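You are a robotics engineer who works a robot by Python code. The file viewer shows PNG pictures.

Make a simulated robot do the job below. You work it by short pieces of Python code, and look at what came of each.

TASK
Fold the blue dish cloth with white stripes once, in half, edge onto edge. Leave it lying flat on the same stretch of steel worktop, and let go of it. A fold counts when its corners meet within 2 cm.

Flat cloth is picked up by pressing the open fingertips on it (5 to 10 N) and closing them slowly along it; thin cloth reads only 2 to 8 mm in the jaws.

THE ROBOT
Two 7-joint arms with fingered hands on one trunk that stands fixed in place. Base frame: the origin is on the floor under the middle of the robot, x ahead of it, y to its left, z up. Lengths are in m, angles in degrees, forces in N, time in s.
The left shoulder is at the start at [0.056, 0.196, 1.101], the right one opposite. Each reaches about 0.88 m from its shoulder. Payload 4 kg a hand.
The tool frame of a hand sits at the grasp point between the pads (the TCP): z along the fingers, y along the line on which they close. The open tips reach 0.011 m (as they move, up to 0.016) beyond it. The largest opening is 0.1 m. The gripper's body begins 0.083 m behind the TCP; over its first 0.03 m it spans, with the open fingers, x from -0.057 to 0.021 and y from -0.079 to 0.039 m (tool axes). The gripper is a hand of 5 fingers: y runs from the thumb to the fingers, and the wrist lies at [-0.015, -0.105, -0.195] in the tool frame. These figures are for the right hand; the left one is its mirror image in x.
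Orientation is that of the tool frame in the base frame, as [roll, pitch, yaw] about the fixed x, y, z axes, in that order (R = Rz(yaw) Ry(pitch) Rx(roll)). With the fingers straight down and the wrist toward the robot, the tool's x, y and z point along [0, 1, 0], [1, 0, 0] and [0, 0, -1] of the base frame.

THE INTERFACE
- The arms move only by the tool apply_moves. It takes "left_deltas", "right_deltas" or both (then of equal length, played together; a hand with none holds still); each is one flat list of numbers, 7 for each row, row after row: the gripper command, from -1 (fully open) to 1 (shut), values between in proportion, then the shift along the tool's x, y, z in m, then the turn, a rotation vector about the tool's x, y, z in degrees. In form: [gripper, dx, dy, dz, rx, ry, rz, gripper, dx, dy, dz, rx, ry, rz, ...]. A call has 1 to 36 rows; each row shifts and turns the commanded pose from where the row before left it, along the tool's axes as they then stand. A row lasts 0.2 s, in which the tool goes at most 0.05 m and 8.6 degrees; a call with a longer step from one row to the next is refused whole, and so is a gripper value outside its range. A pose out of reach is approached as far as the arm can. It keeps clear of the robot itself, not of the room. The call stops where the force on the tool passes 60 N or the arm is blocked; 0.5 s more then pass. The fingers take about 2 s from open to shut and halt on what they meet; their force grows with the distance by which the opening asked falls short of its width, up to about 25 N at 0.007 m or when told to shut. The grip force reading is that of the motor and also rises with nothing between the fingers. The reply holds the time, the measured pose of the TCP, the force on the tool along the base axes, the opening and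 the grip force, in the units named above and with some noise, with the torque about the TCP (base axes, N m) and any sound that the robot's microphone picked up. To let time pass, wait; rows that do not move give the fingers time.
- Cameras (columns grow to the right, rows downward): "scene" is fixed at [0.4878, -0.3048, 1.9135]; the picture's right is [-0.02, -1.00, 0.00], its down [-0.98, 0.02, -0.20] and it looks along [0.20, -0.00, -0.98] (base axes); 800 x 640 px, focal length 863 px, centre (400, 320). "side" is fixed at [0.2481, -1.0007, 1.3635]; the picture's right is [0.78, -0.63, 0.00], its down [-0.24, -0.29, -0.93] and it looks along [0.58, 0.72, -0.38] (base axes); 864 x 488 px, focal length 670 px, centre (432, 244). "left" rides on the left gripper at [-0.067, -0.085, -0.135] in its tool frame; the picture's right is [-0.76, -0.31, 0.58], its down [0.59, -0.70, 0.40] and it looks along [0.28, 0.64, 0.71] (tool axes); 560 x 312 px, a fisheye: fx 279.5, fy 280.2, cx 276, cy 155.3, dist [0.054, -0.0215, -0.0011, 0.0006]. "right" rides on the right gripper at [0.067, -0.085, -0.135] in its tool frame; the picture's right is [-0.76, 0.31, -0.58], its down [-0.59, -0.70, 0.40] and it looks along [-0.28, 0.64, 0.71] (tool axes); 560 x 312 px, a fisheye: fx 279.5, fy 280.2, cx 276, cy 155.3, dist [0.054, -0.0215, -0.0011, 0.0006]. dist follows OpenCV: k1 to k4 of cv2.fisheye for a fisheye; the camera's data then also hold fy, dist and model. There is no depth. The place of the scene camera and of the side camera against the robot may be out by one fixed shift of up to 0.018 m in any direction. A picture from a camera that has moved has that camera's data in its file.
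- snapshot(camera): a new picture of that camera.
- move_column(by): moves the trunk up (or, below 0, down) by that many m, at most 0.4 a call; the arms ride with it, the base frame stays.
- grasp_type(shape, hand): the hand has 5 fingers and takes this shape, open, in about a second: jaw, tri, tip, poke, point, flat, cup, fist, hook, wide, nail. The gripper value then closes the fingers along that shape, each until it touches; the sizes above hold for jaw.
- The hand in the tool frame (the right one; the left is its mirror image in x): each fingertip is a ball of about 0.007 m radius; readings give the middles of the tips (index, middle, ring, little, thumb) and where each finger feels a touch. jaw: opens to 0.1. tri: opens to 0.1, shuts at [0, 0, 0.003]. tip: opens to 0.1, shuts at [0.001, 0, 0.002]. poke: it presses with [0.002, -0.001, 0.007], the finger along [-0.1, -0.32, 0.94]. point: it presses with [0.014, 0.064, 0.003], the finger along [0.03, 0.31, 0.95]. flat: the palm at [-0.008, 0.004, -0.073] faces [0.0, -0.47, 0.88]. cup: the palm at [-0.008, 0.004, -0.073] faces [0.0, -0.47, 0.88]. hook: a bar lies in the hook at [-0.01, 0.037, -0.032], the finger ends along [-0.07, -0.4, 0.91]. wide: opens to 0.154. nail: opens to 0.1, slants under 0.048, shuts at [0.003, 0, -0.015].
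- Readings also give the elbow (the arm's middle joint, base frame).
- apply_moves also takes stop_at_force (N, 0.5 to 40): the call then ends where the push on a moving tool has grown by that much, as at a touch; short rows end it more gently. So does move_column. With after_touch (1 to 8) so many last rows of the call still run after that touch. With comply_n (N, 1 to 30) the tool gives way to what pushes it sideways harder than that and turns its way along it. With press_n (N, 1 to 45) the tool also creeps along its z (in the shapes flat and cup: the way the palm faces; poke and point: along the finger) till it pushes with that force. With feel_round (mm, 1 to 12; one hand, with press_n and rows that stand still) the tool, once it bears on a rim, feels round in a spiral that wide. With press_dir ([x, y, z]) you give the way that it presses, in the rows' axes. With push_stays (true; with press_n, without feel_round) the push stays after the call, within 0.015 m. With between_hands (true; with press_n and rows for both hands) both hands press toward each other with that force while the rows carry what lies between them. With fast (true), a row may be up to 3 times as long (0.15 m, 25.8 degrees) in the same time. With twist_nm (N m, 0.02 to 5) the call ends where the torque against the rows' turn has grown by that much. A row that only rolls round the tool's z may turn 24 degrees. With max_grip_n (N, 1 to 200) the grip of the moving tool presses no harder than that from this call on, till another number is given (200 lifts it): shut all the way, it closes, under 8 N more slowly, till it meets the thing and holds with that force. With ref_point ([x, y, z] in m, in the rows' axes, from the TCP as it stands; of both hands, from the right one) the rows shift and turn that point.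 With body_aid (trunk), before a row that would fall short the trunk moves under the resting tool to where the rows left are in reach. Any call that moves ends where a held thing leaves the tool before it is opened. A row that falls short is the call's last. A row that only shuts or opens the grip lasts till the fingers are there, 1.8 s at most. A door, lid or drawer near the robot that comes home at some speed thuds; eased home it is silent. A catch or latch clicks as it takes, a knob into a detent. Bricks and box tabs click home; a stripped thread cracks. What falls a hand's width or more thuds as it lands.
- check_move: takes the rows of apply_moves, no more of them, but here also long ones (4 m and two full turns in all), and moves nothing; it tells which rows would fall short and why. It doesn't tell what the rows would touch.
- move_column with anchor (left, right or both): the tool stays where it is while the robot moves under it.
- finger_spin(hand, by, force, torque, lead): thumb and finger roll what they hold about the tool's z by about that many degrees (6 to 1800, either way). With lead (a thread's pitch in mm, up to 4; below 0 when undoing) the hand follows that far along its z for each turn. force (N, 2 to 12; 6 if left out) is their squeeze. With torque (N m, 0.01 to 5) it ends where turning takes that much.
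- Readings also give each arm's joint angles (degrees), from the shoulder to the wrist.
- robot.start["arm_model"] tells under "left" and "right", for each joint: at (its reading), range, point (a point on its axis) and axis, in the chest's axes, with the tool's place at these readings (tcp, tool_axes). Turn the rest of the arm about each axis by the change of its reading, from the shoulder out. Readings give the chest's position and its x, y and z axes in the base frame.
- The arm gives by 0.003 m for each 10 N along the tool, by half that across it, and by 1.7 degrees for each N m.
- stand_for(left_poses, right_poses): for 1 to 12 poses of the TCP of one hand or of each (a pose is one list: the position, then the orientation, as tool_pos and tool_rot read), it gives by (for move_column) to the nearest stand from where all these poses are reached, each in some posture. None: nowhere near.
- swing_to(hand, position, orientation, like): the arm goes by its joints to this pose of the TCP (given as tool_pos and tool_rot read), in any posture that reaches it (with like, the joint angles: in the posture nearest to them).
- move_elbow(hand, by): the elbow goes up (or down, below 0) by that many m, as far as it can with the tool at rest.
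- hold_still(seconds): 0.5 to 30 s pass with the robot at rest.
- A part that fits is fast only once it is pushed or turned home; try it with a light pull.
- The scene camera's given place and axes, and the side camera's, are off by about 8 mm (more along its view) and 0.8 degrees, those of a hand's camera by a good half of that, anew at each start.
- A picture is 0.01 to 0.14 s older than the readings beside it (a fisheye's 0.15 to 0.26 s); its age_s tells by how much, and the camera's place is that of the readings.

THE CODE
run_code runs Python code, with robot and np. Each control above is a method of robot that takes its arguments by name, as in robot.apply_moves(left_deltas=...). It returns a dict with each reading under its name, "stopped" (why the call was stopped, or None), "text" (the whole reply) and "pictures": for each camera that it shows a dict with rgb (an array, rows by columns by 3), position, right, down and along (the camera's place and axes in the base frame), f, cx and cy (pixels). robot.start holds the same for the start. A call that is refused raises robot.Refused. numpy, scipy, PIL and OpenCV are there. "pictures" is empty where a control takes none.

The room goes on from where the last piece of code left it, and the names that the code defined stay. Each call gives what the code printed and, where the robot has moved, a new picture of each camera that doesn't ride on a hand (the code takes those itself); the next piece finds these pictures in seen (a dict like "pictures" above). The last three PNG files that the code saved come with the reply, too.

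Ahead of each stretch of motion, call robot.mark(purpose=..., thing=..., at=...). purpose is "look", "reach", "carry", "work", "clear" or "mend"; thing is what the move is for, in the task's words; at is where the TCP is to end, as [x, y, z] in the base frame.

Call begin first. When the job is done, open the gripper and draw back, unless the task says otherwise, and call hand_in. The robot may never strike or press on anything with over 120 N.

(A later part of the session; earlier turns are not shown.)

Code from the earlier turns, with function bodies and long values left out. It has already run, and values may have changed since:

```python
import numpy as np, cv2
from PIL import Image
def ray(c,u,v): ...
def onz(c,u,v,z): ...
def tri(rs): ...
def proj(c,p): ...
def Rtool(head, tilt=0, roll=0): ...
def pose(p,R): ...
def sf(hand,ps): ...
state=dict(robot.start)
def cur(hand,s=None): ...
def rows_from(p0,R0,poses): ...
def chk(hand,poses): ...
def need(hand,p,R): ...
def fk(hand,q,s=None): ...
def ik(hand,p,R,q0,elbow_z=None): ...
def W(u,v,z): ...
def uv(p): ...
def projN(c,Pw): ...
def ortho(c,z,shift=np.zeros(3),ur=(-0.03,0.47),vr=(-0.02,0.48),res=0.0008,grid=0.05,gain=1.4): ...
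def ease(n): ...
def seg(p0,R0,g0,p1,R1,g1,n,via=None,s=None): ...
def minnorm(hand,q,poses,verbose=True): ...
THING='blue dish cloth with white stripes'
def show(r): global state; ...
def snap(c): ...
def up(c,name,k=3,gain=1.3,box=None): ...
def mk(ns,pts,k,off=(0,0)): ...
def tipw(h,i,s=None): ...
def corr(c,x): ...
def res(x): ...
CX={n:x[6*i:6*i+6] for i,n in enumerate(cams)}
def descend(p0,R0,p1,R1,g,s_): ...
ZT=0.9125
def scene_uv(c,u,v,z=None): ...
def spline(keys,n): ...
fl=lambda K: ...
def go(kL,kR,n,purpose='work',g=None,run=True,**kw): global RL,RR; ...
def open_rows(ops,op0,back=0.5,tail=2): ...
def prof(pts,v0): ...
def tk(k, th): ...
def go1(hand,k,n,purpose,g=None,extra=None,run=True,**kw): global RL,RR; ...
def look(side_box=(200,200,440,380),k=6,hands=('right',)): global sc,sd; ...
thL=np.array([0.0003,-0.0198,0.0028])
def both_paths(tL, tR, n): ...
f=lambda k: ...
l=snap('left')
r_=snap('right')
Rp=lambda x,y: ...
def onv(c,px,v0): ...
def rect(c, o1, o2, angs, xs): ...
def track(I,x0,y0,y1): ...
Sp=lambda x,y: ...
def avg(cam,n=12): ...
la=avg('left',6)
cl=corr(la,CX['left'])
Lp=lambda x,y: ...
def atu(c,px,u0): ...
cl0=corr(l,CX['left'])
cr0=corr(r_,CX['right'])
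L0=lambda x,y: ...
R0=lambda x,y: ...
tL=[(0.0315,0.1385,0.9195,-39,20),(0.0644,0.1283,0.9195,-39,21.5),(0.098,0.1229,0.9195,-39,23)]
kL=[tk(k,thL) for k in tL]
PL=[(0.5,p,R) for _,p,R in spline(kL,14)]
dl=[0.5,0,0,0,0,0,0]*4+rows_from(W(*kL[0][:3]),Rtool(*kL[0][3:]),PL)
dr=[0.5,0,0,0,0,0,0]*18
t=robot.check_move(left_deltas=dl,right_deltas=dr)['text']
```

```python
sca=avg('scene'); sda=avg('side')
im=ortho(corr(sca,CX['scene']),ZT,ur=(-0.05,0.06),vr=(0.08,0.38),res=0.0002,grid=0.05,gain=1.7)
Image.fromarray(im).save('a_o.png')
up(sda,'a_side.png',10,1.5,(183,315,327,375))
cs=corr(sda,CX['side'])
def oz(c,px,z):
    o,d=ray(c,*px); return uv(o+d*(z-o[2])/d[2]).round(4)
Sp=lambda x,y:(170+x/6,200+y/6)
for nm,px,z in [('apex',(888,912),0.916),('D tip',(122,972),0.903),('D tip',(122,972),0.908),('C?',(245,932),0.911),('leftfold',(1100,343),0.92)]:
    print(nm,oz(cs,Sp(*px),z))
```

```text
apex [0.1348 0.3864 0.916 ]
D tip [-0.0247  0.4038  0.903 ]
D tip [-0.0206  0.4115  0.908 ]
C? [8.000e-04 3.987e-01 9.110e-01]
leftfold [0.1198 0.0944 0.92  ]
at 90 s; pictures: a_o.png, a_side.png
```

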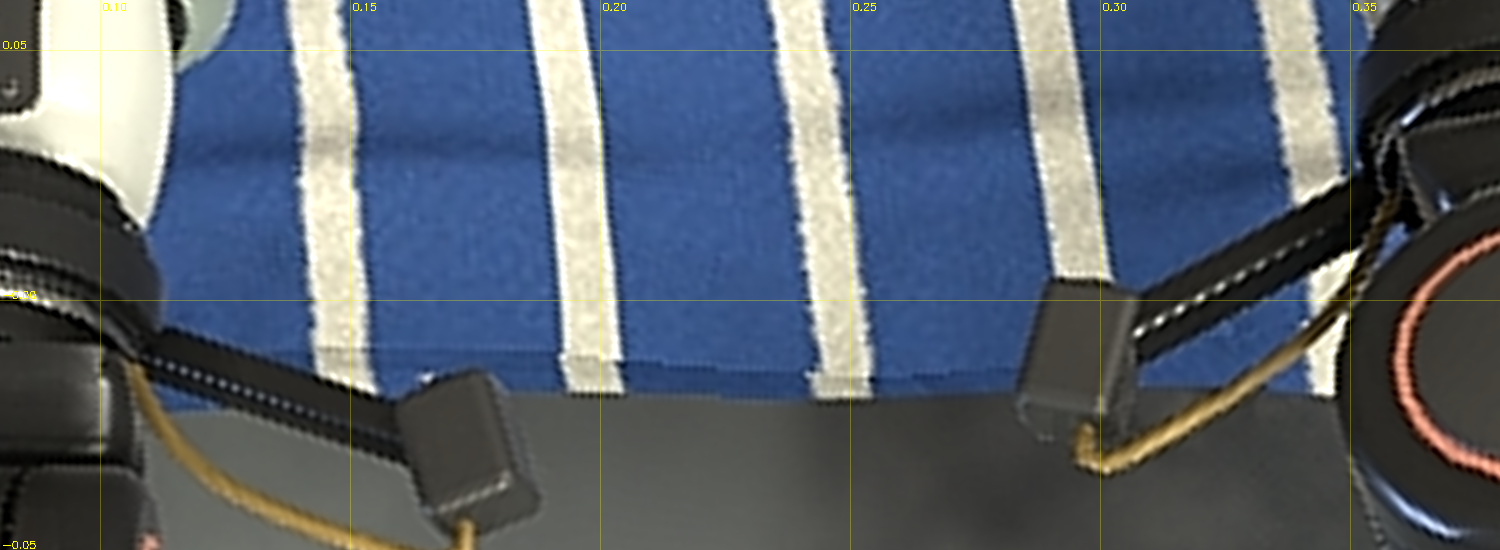

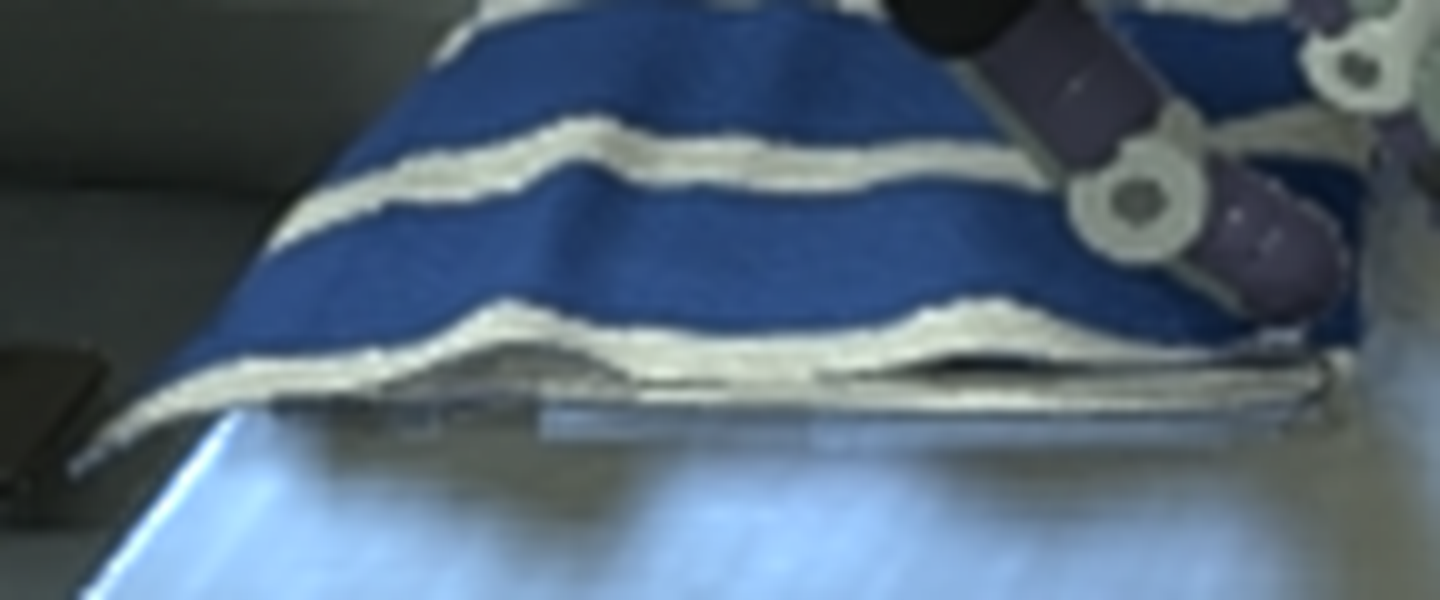

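```python
tL=[(0.0973,0.1235,0.9195,-39,23),(0.149,0.1235,0.9190,-39,34)]
tR=[(0.1226,0.369,0.9195,-38,20),(0.1735,0.369,0.9190,-38,24)]
kL,kR,PL,PR=both_paths(tL,tR,12)
dl=[0.5,0,0,0,0,0,0]*2+rows_from(W(*kL[0][:3]),Rtool(*kL[0][3:]),PL); dr=[0.5,0,0,0,0,0,0]*2+rows_from(W(*kR[0][:3]),Rtool(*kR[0][3:]),PR)
t=robot.check_move(left_deltas=dl,right_deltas=dr)['text']; print(t)
if 'every row is in reach' in t:
    robot.mark(purpose='mend',thing=THING,at=[float(x) for x in PL[-1][1]])
    r=robot.apply_moves(left_deltas=dl,right_deltas=dr,press_n=8); show(r); RL,RR=PL[-1][2],PR[-1][2]
    for h in ['left','right']: print(h,[uv(tipw(h,i)).round(4) for i in range(5)])
    look(side_box=(190,200,430,380),hands=('left','right'))
```

```text
every row is in reach
left fingertips at the last pose, as now bent (base frame): [[0.809, -0.203, 0.938], [0.82, -0.19, 0.939], [0.83, -0.176, 0.941], [0.836, -0.162, 0.953], [0.787, -0.177, 0.918]]
right fingertips at the last pose, as now bent (base frame): [[0.663, -0.389, 0.929], [0.652, -0.403, 0.929], [0.64, -0.415, 0.933], [0.629, -0.425, 0.944], [0.63, -0.371, 0.914]]
stopped: None t 93.2
left uv [0.1654 0.1199 0.9328] rot [145.9, 0.1, 51.1] F [-0.6, 0.6, 3.3] T [0.04, 0.05, 0.02] gap 0.0248 grip 0.0 
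   q [87.4, -7.4, -79.4, 31.7, 76.7, -17.1, -1.6] elbow [-0.343  0.188  1.056] 
   tips [[-0.006, 0.0185, 0.0045], [0.0105, 0.0198, 0.0039], [0.0279, 0.0201, 0.0011], [0.0431, 0.024, -0.0108], [0.0001, -0.0214, 0.003]]
right uv [0.19   0.3683 0.9302] rot [156.3, -0.2, 51.7] F [-0.5, -0.2, 4.3] T [0.02, 0.07, -0.04] gap 0.0258 grip 0.0 
   q [94.2, 61.3, -92.8, 105.2, 26.3, -80.9, 90.5] elbow [-0.02   0.721  1.094] 
   tips [[0.007, 0.0203, 0.0036], [-0.0104, 0.0203, 0.0045], [-0.0275, 0.0194, -0.0004], [-0.0423, 0.0222, -0.011], [0.0006, -0.0195, 0.0023]]
chest [0.0356, -0.0001, 1.1061]
{"left joints allow a turn about the tool's z of": [0.0, 0.0], "right joints allow a turn about the tool's z of": [100.0, -230.0]}
left [array([0.1837, 0.1241, 0.9395]), array([0.1828, 0.1076, 0.9407]), array([0.1798, 0.0904, 0.9431]), array([0.1748, 0.0756, 0.9551]), array([0.1494, 0.1214, 0.9183])]
right [array([0.2092, 0.3591, 0.9351]), array([0.2115, 0.3764, 0.9342]), array([0.2106, 0.3937, 0.9383]), array([0.2105, 0.4086, 0.949 ]), array([0.1731, 0.3695, 0.9203])]
at 93 s; pictures: scene, side, a_o.png, a_side.png, a_h.png
```

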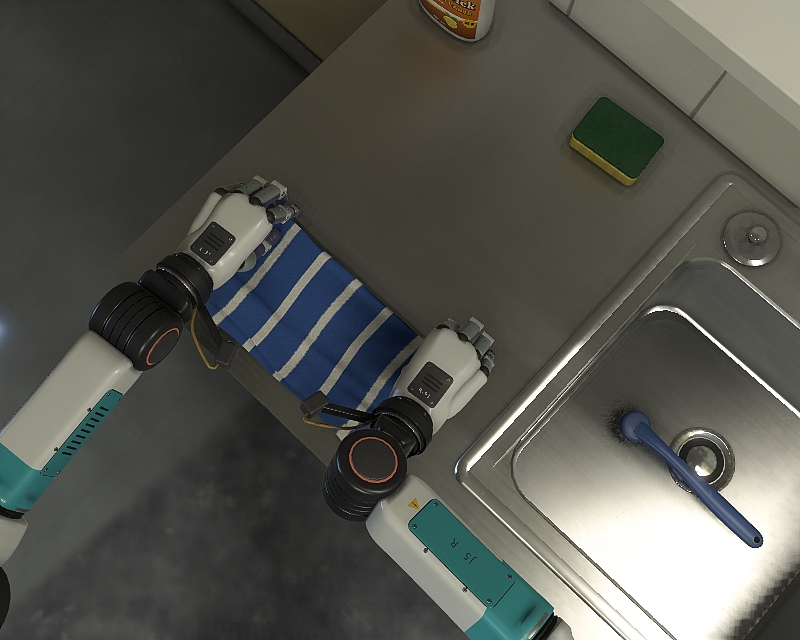

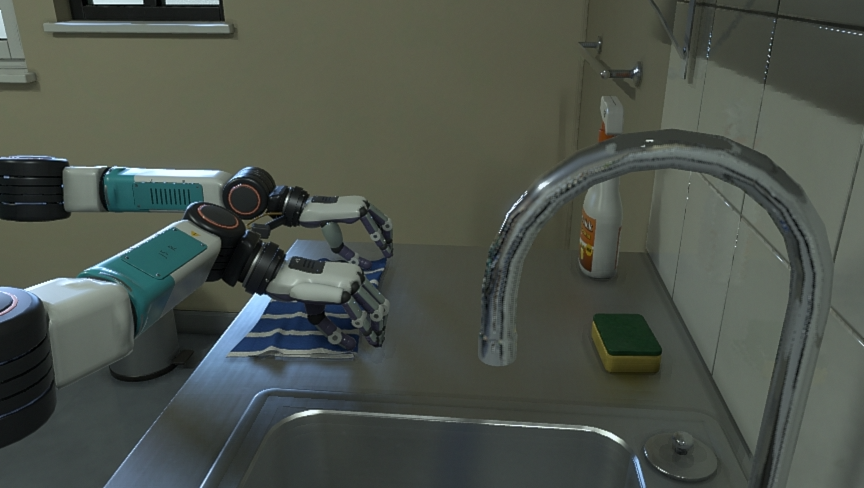

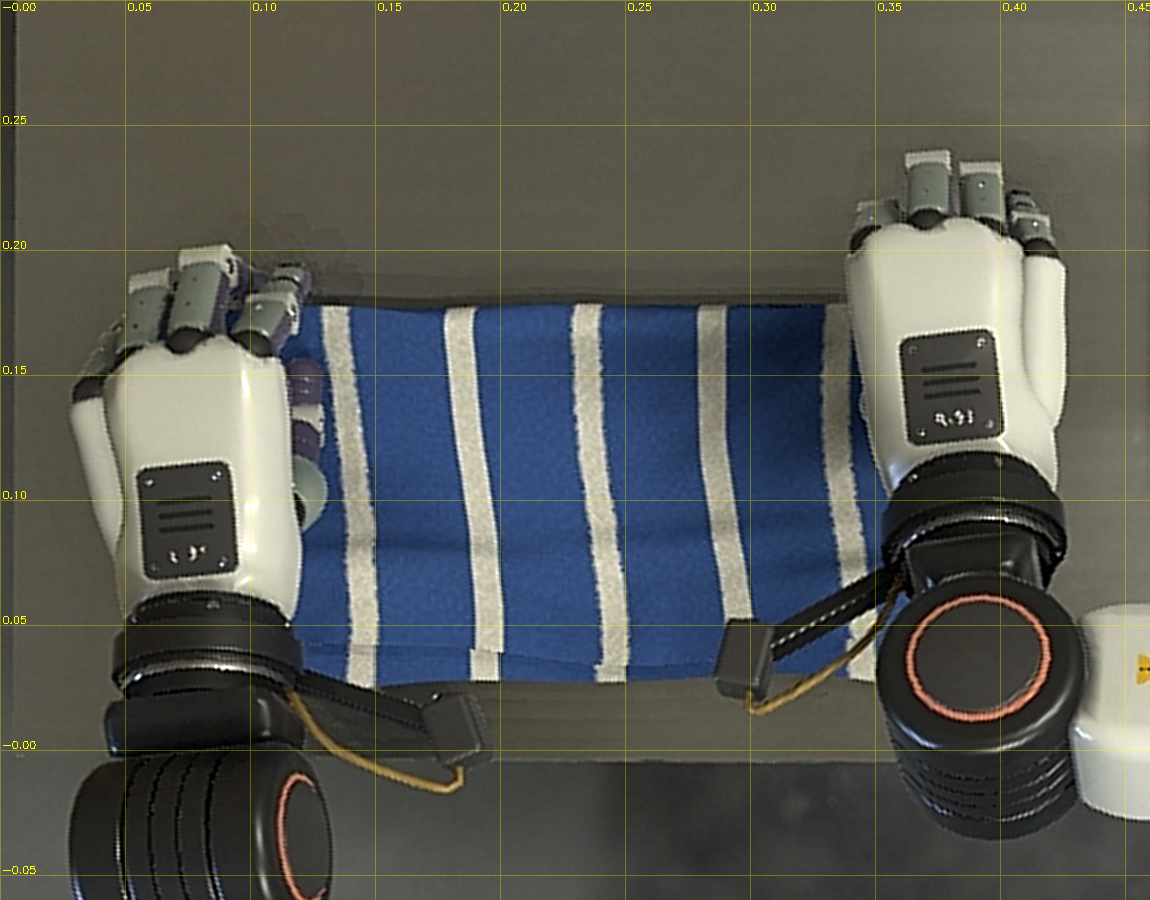

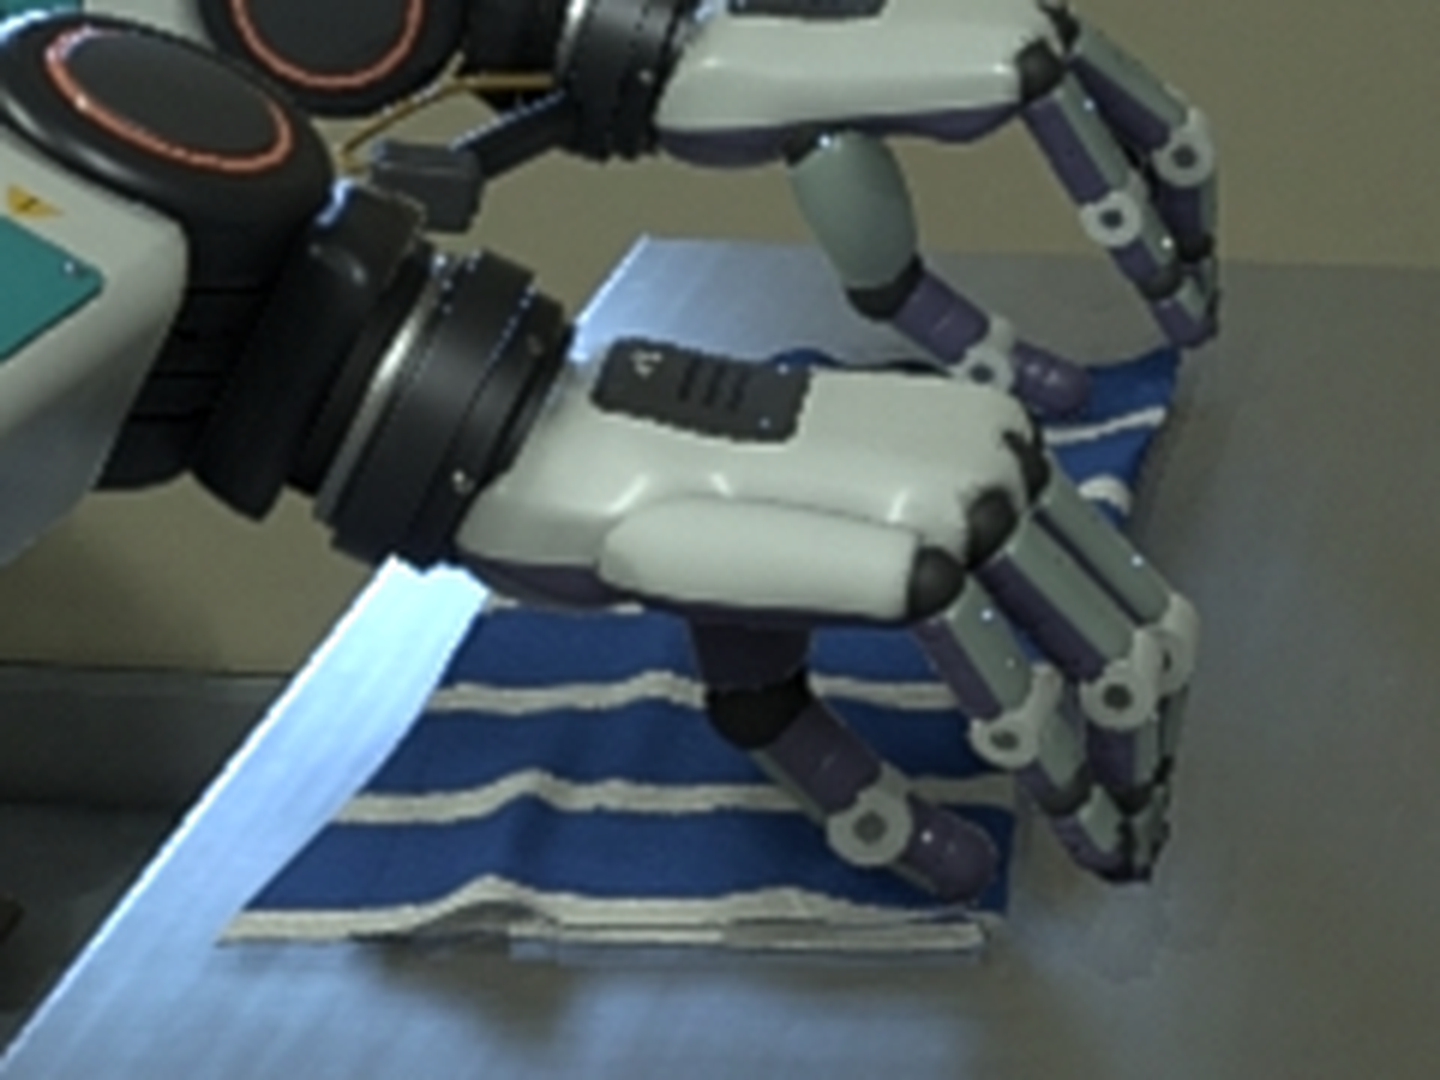

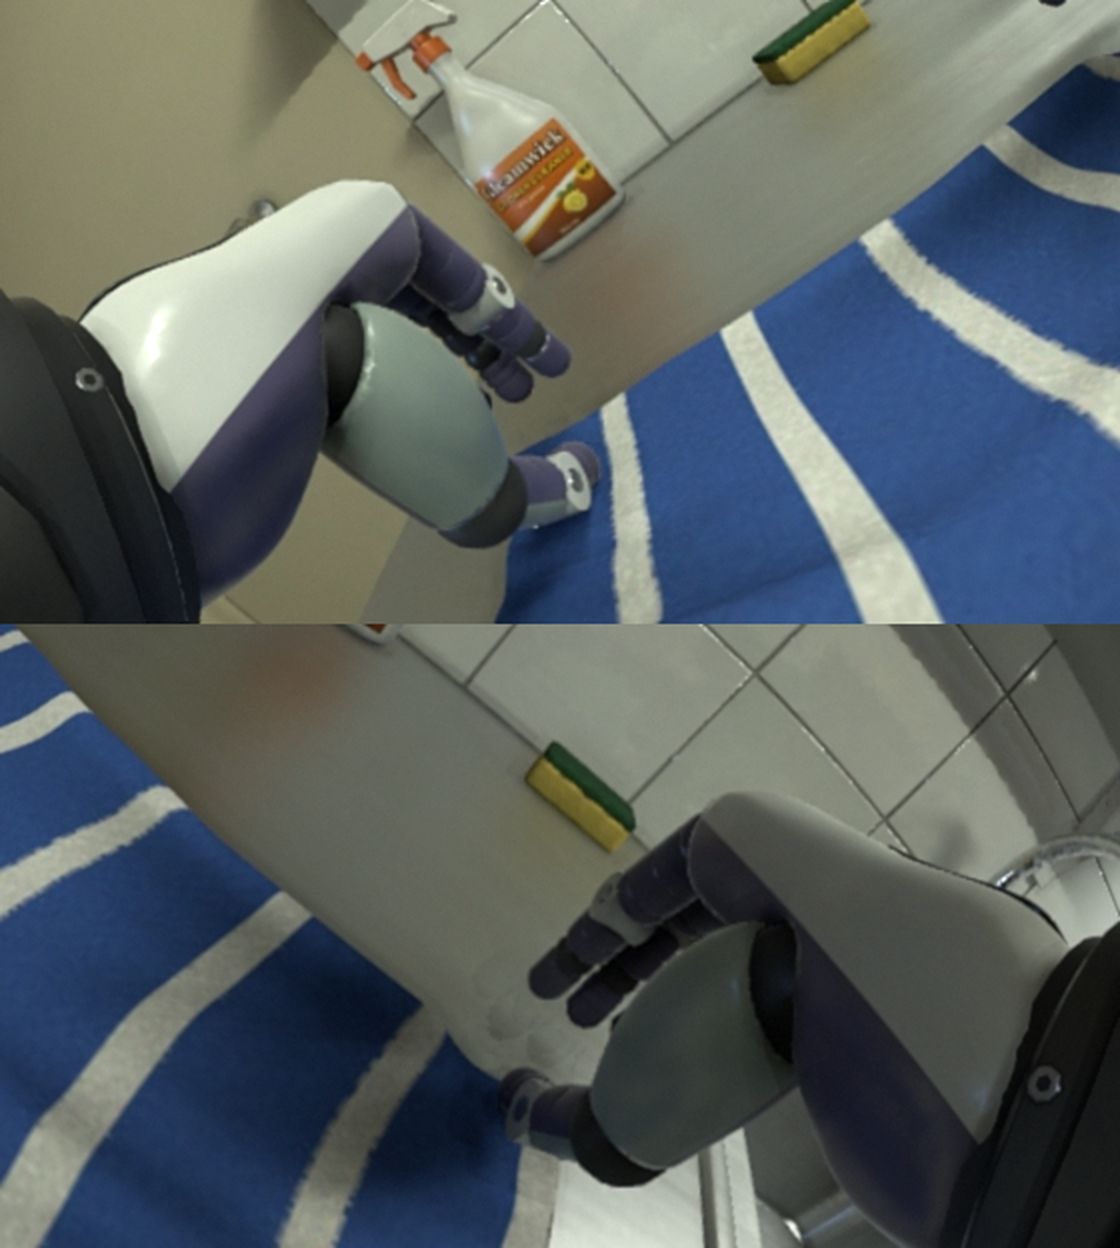

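```python
sca=avg('scene'); sda=avg('side')
im=ortho(corr(sca,CX['scene']),ZT,ur=(-0.01,0.10),vr=(0.08,0.38),res=0.0002,grid=0.05,gain=1.7)
Image.fromarray(im).save('a_o.png')
up(sda,'a_side.png',10,1.5,(220,325,364,375))
up(sda,'a_side2.png',20,1.8,(222,340,292,366))
cs=corr(sda,CX['side'])
Sp=lambda x,y:(190+x/6,200+y/6)
for nm,px,z in [('apex',(1003,918),0.916),('apexb',(985,940),0.912),('D tip',(215,943),0.9125),('C?',(352,938),0.911),('leftfold',(1175,350),0.92)]:
    print(nm,oz(cs,Sp(*px),z))
```

```text
apex [0.184  0.3842 0.916 ]
apexb [0.1805 0.3866 0.912 ]
D tip [0.0222 0.4035 0.9125]
C? [0.0488 0.3966 0.911 ]
leftfold [0.174  0.0942 0.92  ]
at 93 s; pictures: a_o.png, a_side.png, a_side2.png
```

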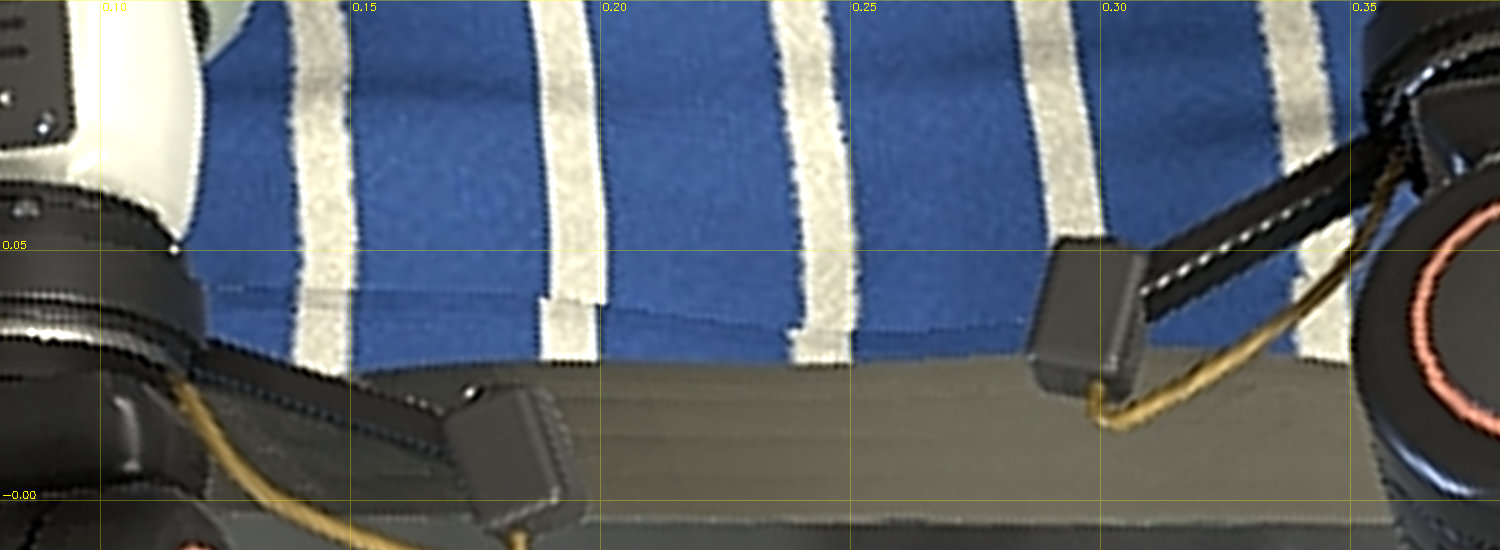

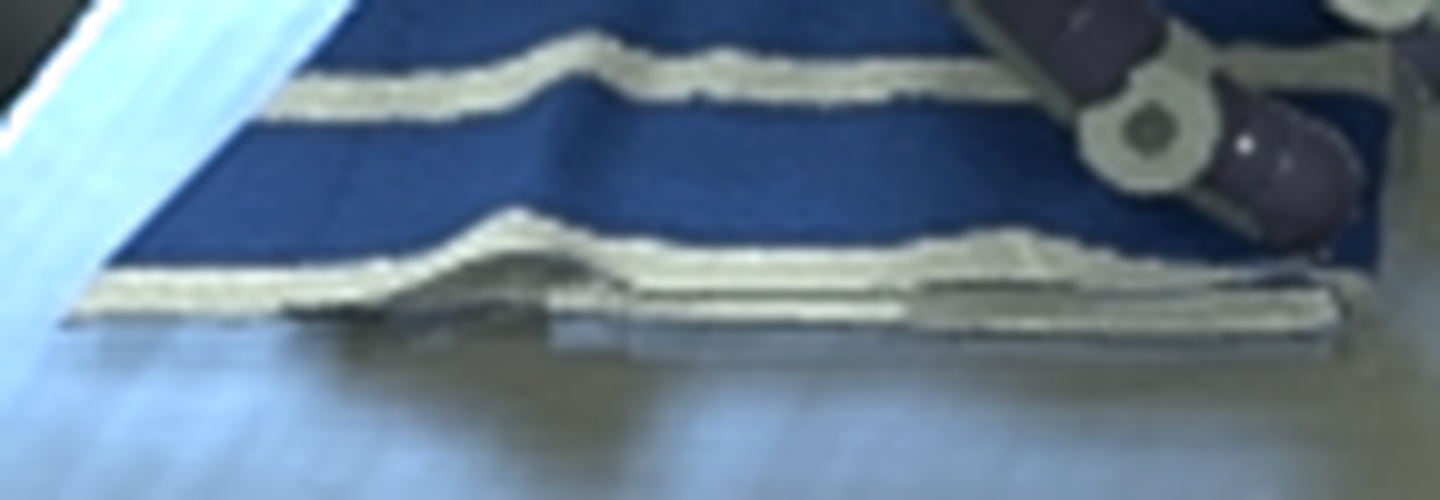

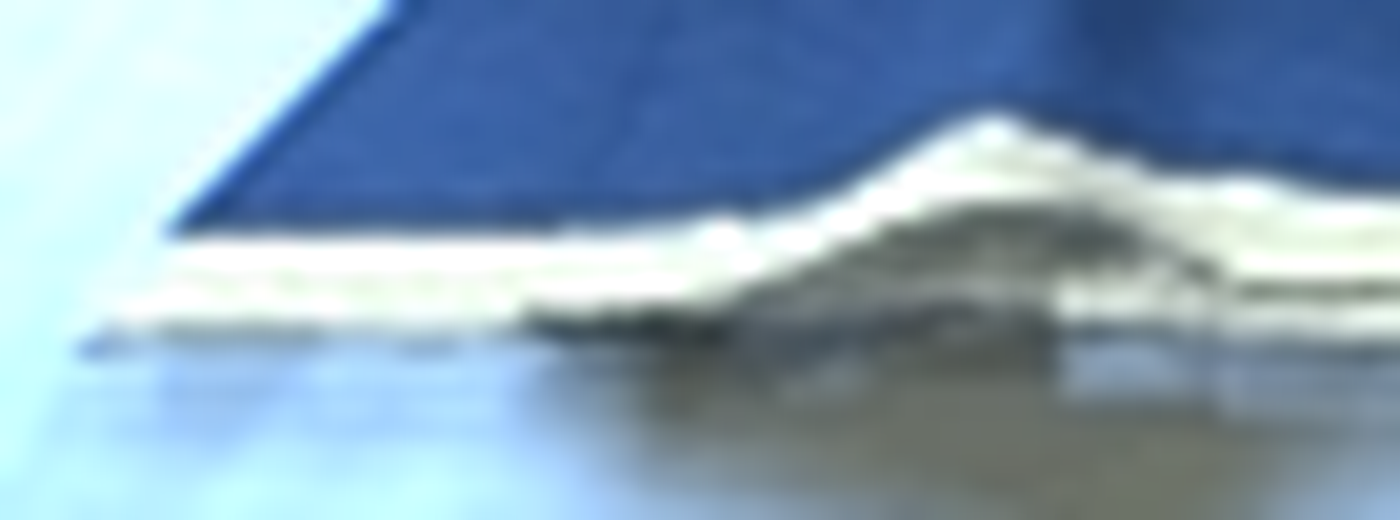

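```python
pL=uv(cur('left')[0]); pR=uv(cur('right')[0])
kL=[(pL[0],pL[1],pL[2]-0.001,-39,34),(pL[0]-0.008,pL[1]-0.002,0.958,-39,32),(0.09,0.095,0.992,-39,22),(0.02,0.065,1.0,-39,10)]
kR=[(pR[0],pR[1],pR[2]-0.001,-38,24),(pR[0]-0.008,pR[1]+0.003,0.958,-38,23),(0.10,0.42,0.995,-38,16),(0.01,0.455,1.005,-38,8)]
r=go(kL,kR,12,'clear',g=[0.5]*12)
look(side_box=(190,220,430,380),hands=('left','right'))
```

```text
every row is in reach
stopped: None t 96.2
left uv [0.0195 0.0666 0.9984] rot [169.4, 0.2, 51.3] F [-0.2, -0.7, 0.1] T [-0.01, 0.0, 0.0] gap 0.0231 grip 0.0 
   q [99.1, 15.4, -81.3, 61.6, 80.6, -51.9, 9.4] elbow [-0.436  0.09   1.121] 
   tips [[-0.006, 0.0185, 0.0045], [0.0105, 0.0198, 0.0039], [0.0279, 0.0201, 0.0011], [0.0431, 0.024, -0.0108], [-0.0001, -0.0201, 0.0023]]
right uv [0.0116 0.4542 1.0053] rot [172.1, 0.2, 51.9] F [-0.5, -0.3, -0.3] T [0.0, -0.01, 0.03] gap 0.0253 grip 0.1 
   q [106.5, 73.1, -83.5, 136.7, 57.8, -105.2, 92.7] elbow [-0.041  0.789  1.129] 
   tips [[0.007, 0.0203, 0.0036], [-0.0104, 0.0203, 0.0045], [-0.0275, 0.0194, -0.0004], [-0.0423, 0.0222, -0.011], [0.0003, -0.0199, 0.0032]]
chest [0.0367, -0.0002, 1.1062]
{"left joints allow a turn about the tool's z of": [40.0, -90.0], "right joints allow a turn about the tool's z of": [80.0, -260.0]}
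at 96 s; pictures: scene, side, a_o.png, a_side.png, a_h.png
```

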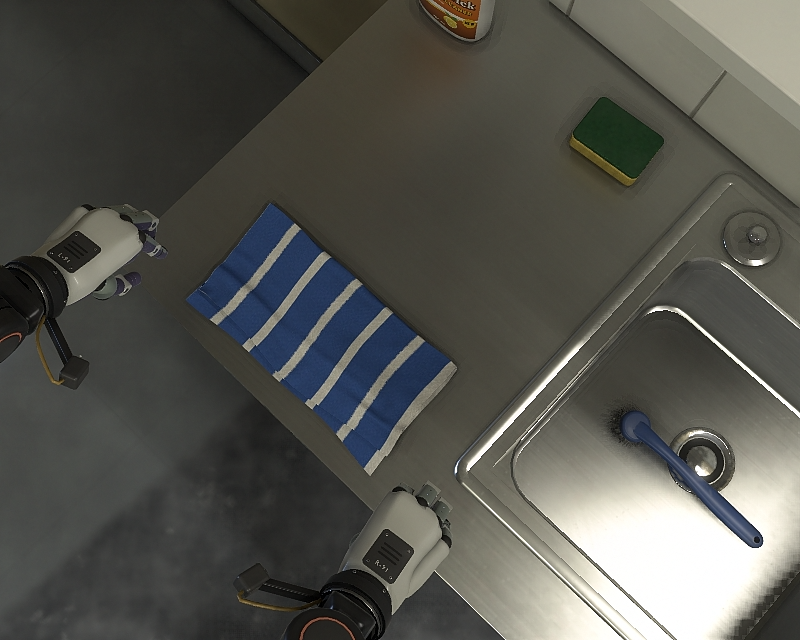

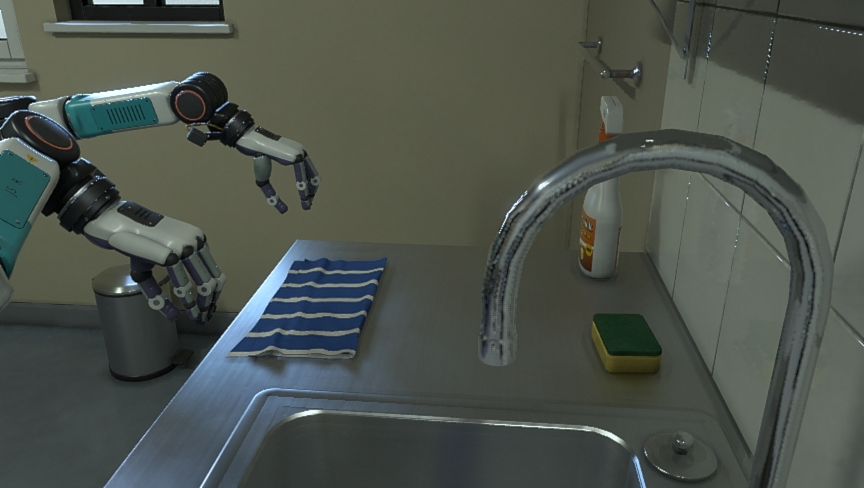

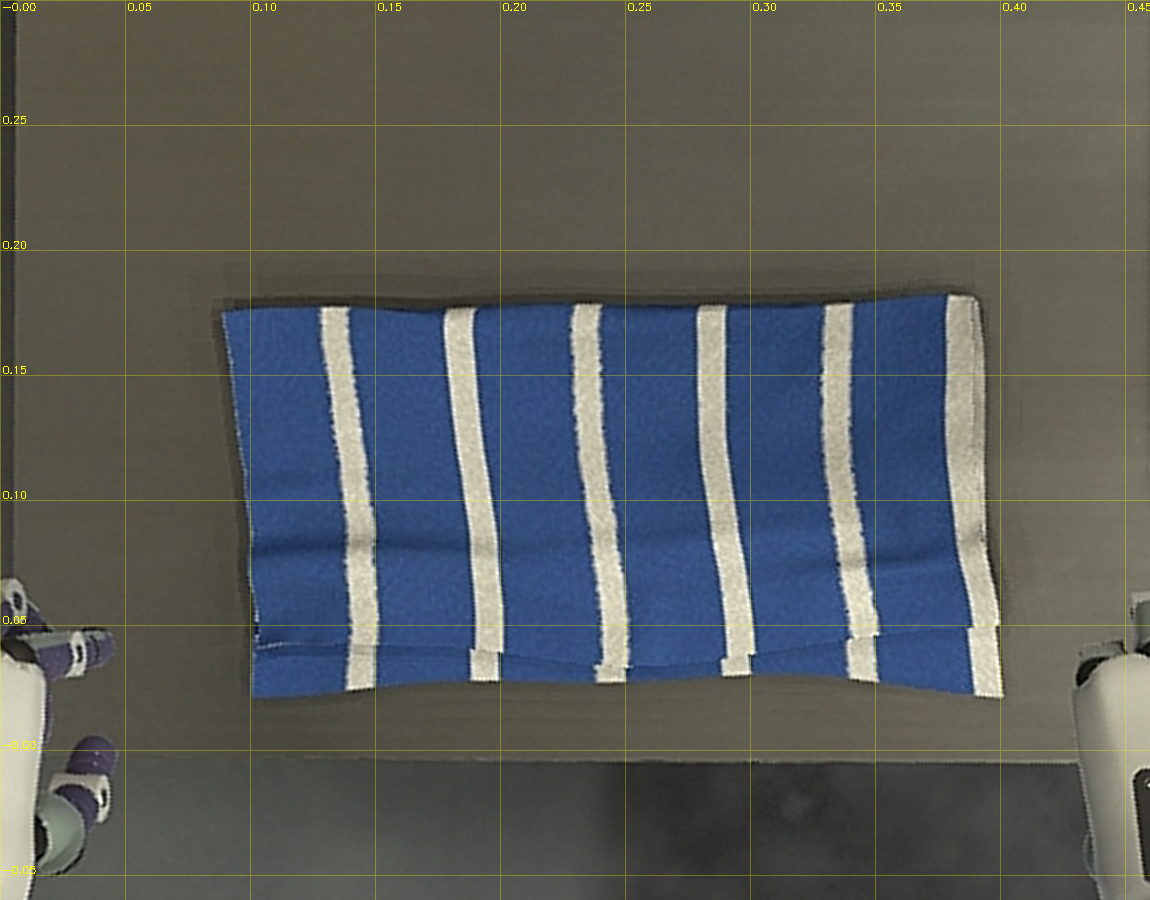

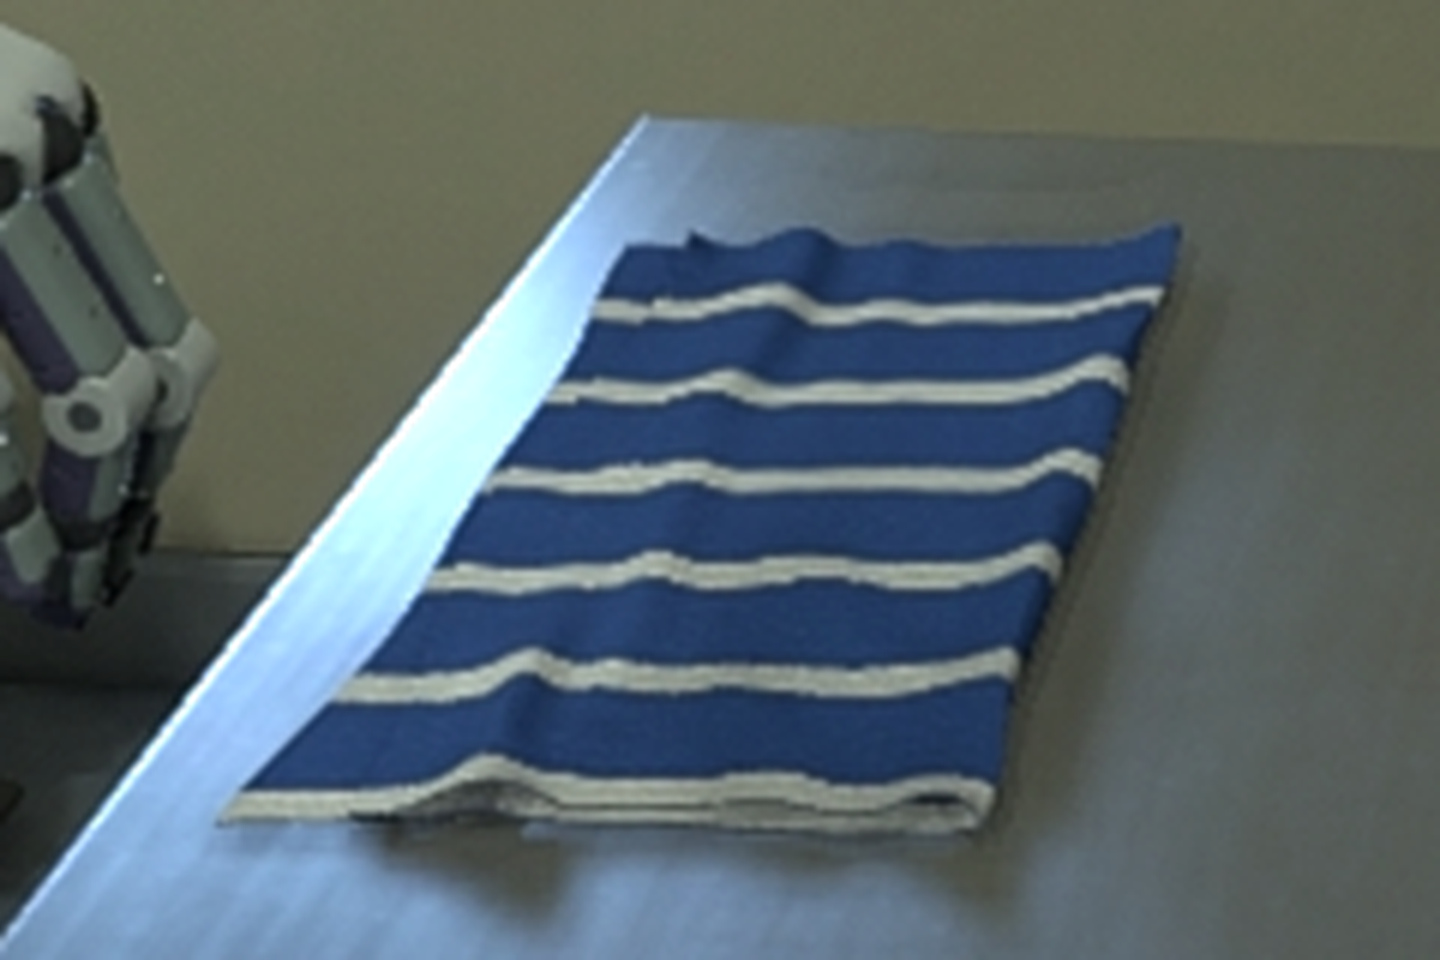

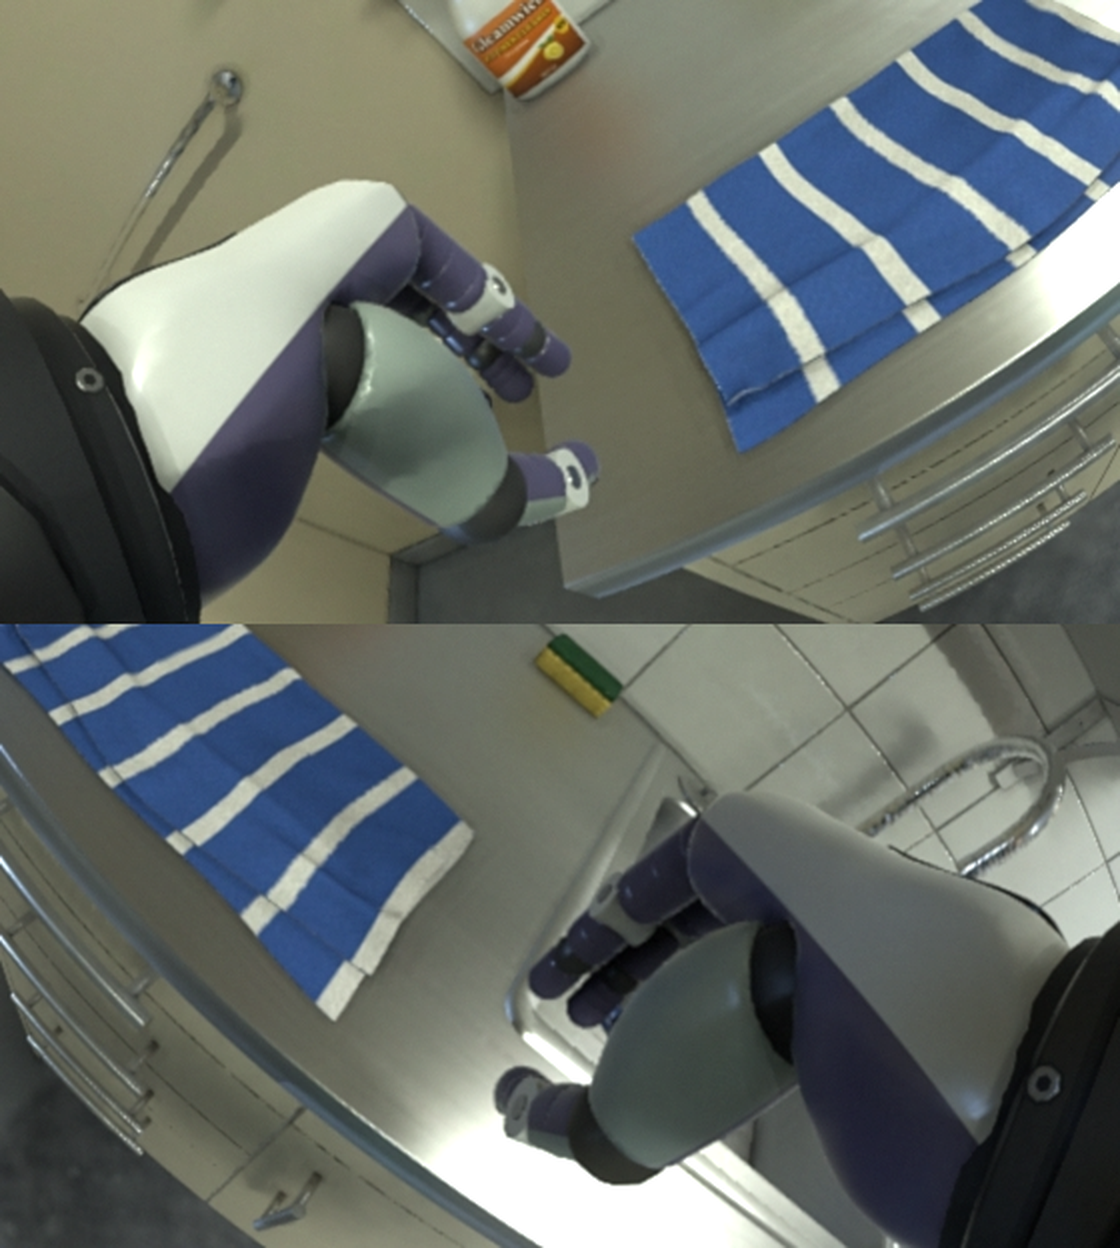

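```python
sca=avg('scene'); cc=corr(sca,CX['scene'])
a=ortho(cc,ZT,ur=(-0.01,0.07),vr=(0.08,0.16),res=0.000125,grid=0.01,gain=1.7)
b=ortho(cc,ZT,ur=(-0.01,0.07),vr=(0.34,0.42),res=0.000125,grid=0.01,gain=1.7)
Image.fromarray(np.hstack([a,b])).save('a_o.png')
print('shoulders',uv([0.056,0.196,1.101]),uv([0.056,-0.196,1.101]))
for h in ('left','right'): print(h,[j['range'] for j in robot.start['arm_model'][h]['joints']] if 'joints' in robot.start['arm_model'][h] else robot.start['arm_model'][h])
```

```text
shoulders [-0.63242876  0.36927886  1.101     ] [-0.35708364  0.64829331  1.101     ]
left {'at': [86.98, 3.0, -37.45, 82.3, 29.28, -114.55, 40.83], 'range': [[-66.0, 170.0], [-23.0, 147.0], [-147.0, 147.0], [2.0, 144.0], [-164.0, 164.0], [-115.0, 115.0], [-172.0, 172.0]], 'point': [[0.0195, 0.1254, 0.0002], [0.0195, 0.1964, 0.0002], [0.1222, 0.2017, -0.0051], [0.364, 0.1958, 0.0064], [0.4147, 0.1396, 0.0804], [0.4591, 0.0115, 0.2478], [0.4973, 0.0115, 0.2082]], 'axis': [[0.0, -1.0, 0.0001], [0.0522, 0.0001, 0.9986], [-0.9973, -0.0523, 0.0522], [0.0097, -0.7929, -0.6093], [-0.2062, 0.5946, -0.7771], [-0.4701, -0.7567, -0.4543], [-0.695, 0.0001, 0.719]], 'slides': [False, False, False, False, False, False, False], 'tcp': [0.5873, -0.0035, 0.0672], 'tool_axes': [[0.0, 1.0, -0.0001], [0.9925, 0.0, 0.1223], [0.1223, -0.0001, -0.9925]]}
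right {'at': [74.29, 73.47, -12.68, 117.62, 85.4, -112.88, 32.87], 'range': [[-66.0, 170.0], [-23.0, 147.0], [-147.0, 147.0], [2.0, 144.0], [-164.0, 164.0], [-115.0, 115.0], [-172.0, 172.0]], 'point': [[0.0195, -0.125, 0.0003], [0.0195, -0.196, 0.0003], [0.0477, -0.2947, -0.0076], [0.1277, -0.5231, 0.0008], [0.1707, -0.4974, 0.094], [0.2323, -0.3897, 0.2701], [0.2706, -0.3897, 0.2305]], 'axis': [[0.0, -1.0, 0.0001], [-0.2704, -0.0001, -0.9627], [0.2739, -0.9587, -0.0768], [-0.8411, -0.2775, 0.4643], [0.2863, 0.5, 0.8174], [0.39, -0.84, 0.3772], [0.695, -0.0002, -0.719]], 'slides': [False, False, False, False, False, False, False], 'tcp': [0.3606, -0.3748, 0.0895], 'tool_axes': [[0.0002, 1.0, 0.0], [0.9925, -0.0002, 0.1224], [0.1224, -0.0001, -0.9925]]}
at 96 s; pictures: a_o.png
```

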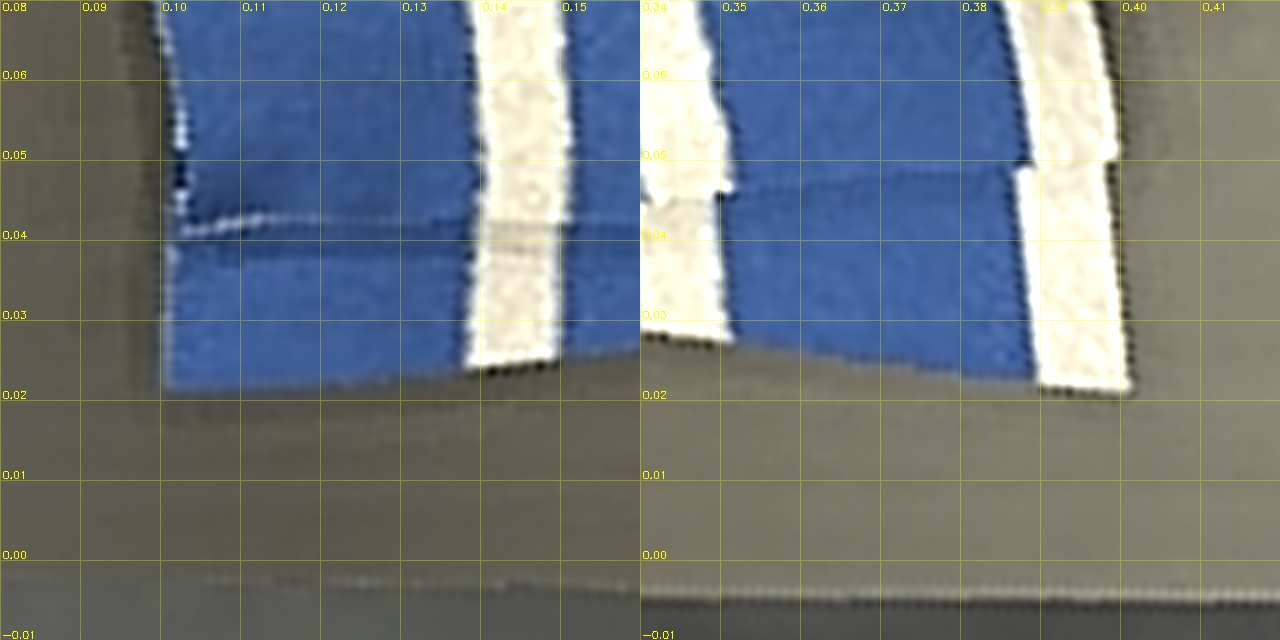

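```python
vL,vR=0.117,0.385
def prof(v,hd):
    return [(0.05,v,0.96,hd,20),(0.08,v,0.932,hd,28),(0.033,v,0.933,hd,35),(-0.02,v,0.95,hd,48),(-0.033,v,0.91,hd,60),(-0.004,v,0.907,hd,60),(-0.012,v,0.915,hd,60),
       (0.0,v,0.97,hd,58),(0.03,v,1.08,hd,52),(0.02,v,1.215,hd,45),(0.10,v,1.15,hd,52),(0.19,v,1.06,hd,60),(0.13,v,1.045,hd,55),(0.085,v,0.99,hd,48),(0.036,v,0.933,hd,42)]
for h,v,hd in (('left',vL,-42),('right',vR,-42)):
    K=prof(v,hd); print(h)
    k0=(*uv(cur(h)[0]),-39 if h=='left' else -38,10 if h=='left' else 8)
    q=state[h+'_joint angles']; prev=k0
    for k in K:
        sub=[tuple(np.array(prev)+(np.array(k)-np.array(prev))*s) for s in (0.25,0.5,0.75)]
        q=minnorm(h,q,fl(sub),verbose=False); q=minnorm(h,q,fl([k])); prev=k
    d=rows_from(W(*k0[:3]),Rtool(*k0[3:]),[(0.5,p,R) for _,p,R in fl(K)])
    print(robot.check_move(**{h+'_deltas':d})['text'])
```

```text
left
[0.05  0.117 0.96 ] [ 93.  15. -84.  69.  69. -39.  19.] elbow [-0.433  0.089  1.087] err 0.0
[0.08  0.117 0.932] [ 88.  12. -83.  65.  60. -27.  22.] elbow [-0.423  0.1    1.056] err 0.0
[0.033 0.117 0.933] [ 81.  23. -77.  82.  41. -26.  36.] elbow [-0.481  0.072  1.019] err 0.0
[-0.02   0.117  0.95 ] [ 65.  31. -64.  97.  20. -22.  43.] elbow [-0.548  0.07   0.955] err 0.0
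[-0.033  0.117  0.91 ] [ 46.  26. -49.  94.   3.  -7.  42.] elbow [-0.57   0.123  0.871] err 0.0
[-0.004  0.117  0.907] [ 49.  22. -50.  88.   3.  -5.  42.] elbow [-0.541  0.129  0.875] err 0.0
[-0.012  0.117  0.915] [ 49.  24. -50.  91.   3.  -7.  42.] elbow [-0.549  0.124  0.877] err 0.0
[0.    0.117 0.97 ] [ 59.  25. -55.  93.   9. -14.  45.] elbow [-0.533  0.096  0.919] err 0.0
[0.03  0.117 1.08 ] [ 83.  25. -67.  89.  29. -24.  45.] elbow [-0.493  0.061  1.037] err 0.0
[0.02  0.117 1.215] [108.  25. -77.  82.  63. -32.  33.] elbow [-0.489  0.064  1.173] err 0.0
[0.1   0.117 1.15 ] [ 97.  14. -75.  68.  45. -19.  38.] elbow [-0.428  0.092  1.114] err 0.0
[0.19  0.117 1.06 ] [ 91.  -8. -79.  29.  37.   9.  41.] elbow [-0.341  0.189  1.073] err 0.0
[0.13  0.117 1.045] [ 81.   7. -65.  61.  34. -11.  30.] elbow [-0.405  0.124  1.021] err 0.0
[0.085 0.117 0.99 ] [ 76.  14. -65.  73.  34. -19.  30.] elbow [-0.445  0.102  0.994] err 0.0
[0.036 0.117 0.933] [ 71.  21. -66.  83.  33. -24.  31.] elbow [-0.488  0.086  0.97 ] err 0.0
every row is in reach
left fingertips at the last pose, as now bent (base frame): [[0.718, -0.109, 0.943], [0.73, -0.097, 0.943], [0.74, -0.083, 0.946], [0.746, -0.068, 0.957], [0.7, -0.085, 0.917]]
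right
[0.05  0.385 0.96 ] [  99.   60.  -92.  129.   36. -107.  102.] elbow [-0.018  0.711  1.111] err 0.0
[0.08  0.385 0.932] [  96.   60.  -98.  126.   22. -104.  104.] elbow [-0.018  0.712  1.096] err 0.0
[0.033 0.385 0.933] [  94.   56. -102.  134.   14. -115.  110.] elbow [-0.015  0.684  1.088] err 0.0043
[-0.02   0.385  0.95 ] [ 111.   37. -128.  141.   22. -115.  135.] elbow [-0.022  0.584  1.156] err 0.0757
[-0.033  0.385  0.91 ] [ 118.    4. -147.  135.   50. -115.  172.] elbow [-0.119  0.42   1.205] err 0.0852
[-0.004  0.385  0.907] [ 119.    9. -147.  132.   43. -115.  172.] elbow [-0.099  0.445  1.208] err 0.0891
[-0.012  0.385  0.915] [ 120.    8. -147.  134.   45. -115.  172.] elbow [-0.106  0.44   1.215] err 0.0864
[-0.     0.385  0.97 ] [ 131.   14. -147.  138.   43. -115.  166.] elbow [-0.1   0.49  1.27] err 0.063
[0.03  0.385 1.08 ] [ 149.   34. -147.  138.   39. -109.  136.] elbow [-0.091  0.633  1.323] err 0.0
[0.02  0.385 1.215] [ 168.   39. -137.  129.   58.  -98.  111.] elbow [-0.139  0.712  1.363] err 0.0
[0.1   0.385 1.15 ] [ 157.   43. -147.  127.   35.  -96.  118.] elbow [-0.094  0.698  1.321] err 0.0011
[0.19  0.385 1.06 ] [ 135.   49. -147.  115.    9.  -95.  122.] elbow [-0.039  0.682  1.232] err 0.0005
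[0.13  0.385 1.045] [ 135.   48. -144.  125.   15. -103.  123.] elbow [-0.04   0.678  1.235] err 0.0
[0.085 0.385 0.99 ] [ 129.   46. -141.  130.   20. -108.  128.] elbow [-0.032  0.657  1.218] err 0.0
[0.036 0.385 0.933] [ 120.   42. -138.  133.   24. -113.  135.] elbow [-0.024  0.624  1.19 ] err 0.0
right hand would fall short: row 4, 5, 6, 7, 8, 9 (row 4: joint 3, 6 at its end (1 is at the shoulder); short by 0.016 m and 4.0 degrees; another posture of the arm reaches the last pose; with body_aid the robot looks for a place from which the rows are in reach)
right fingertips at the last pose, as now bent (base frame): [[0.537, -0.292, 0.941], [0.525, -0.304, 0.941], [0.512, -0.315, 0.944], [0.497, -0.322, 0.954], [0.51, -0.276, 0.915]]
at 96 s; pictures: scene, side
```

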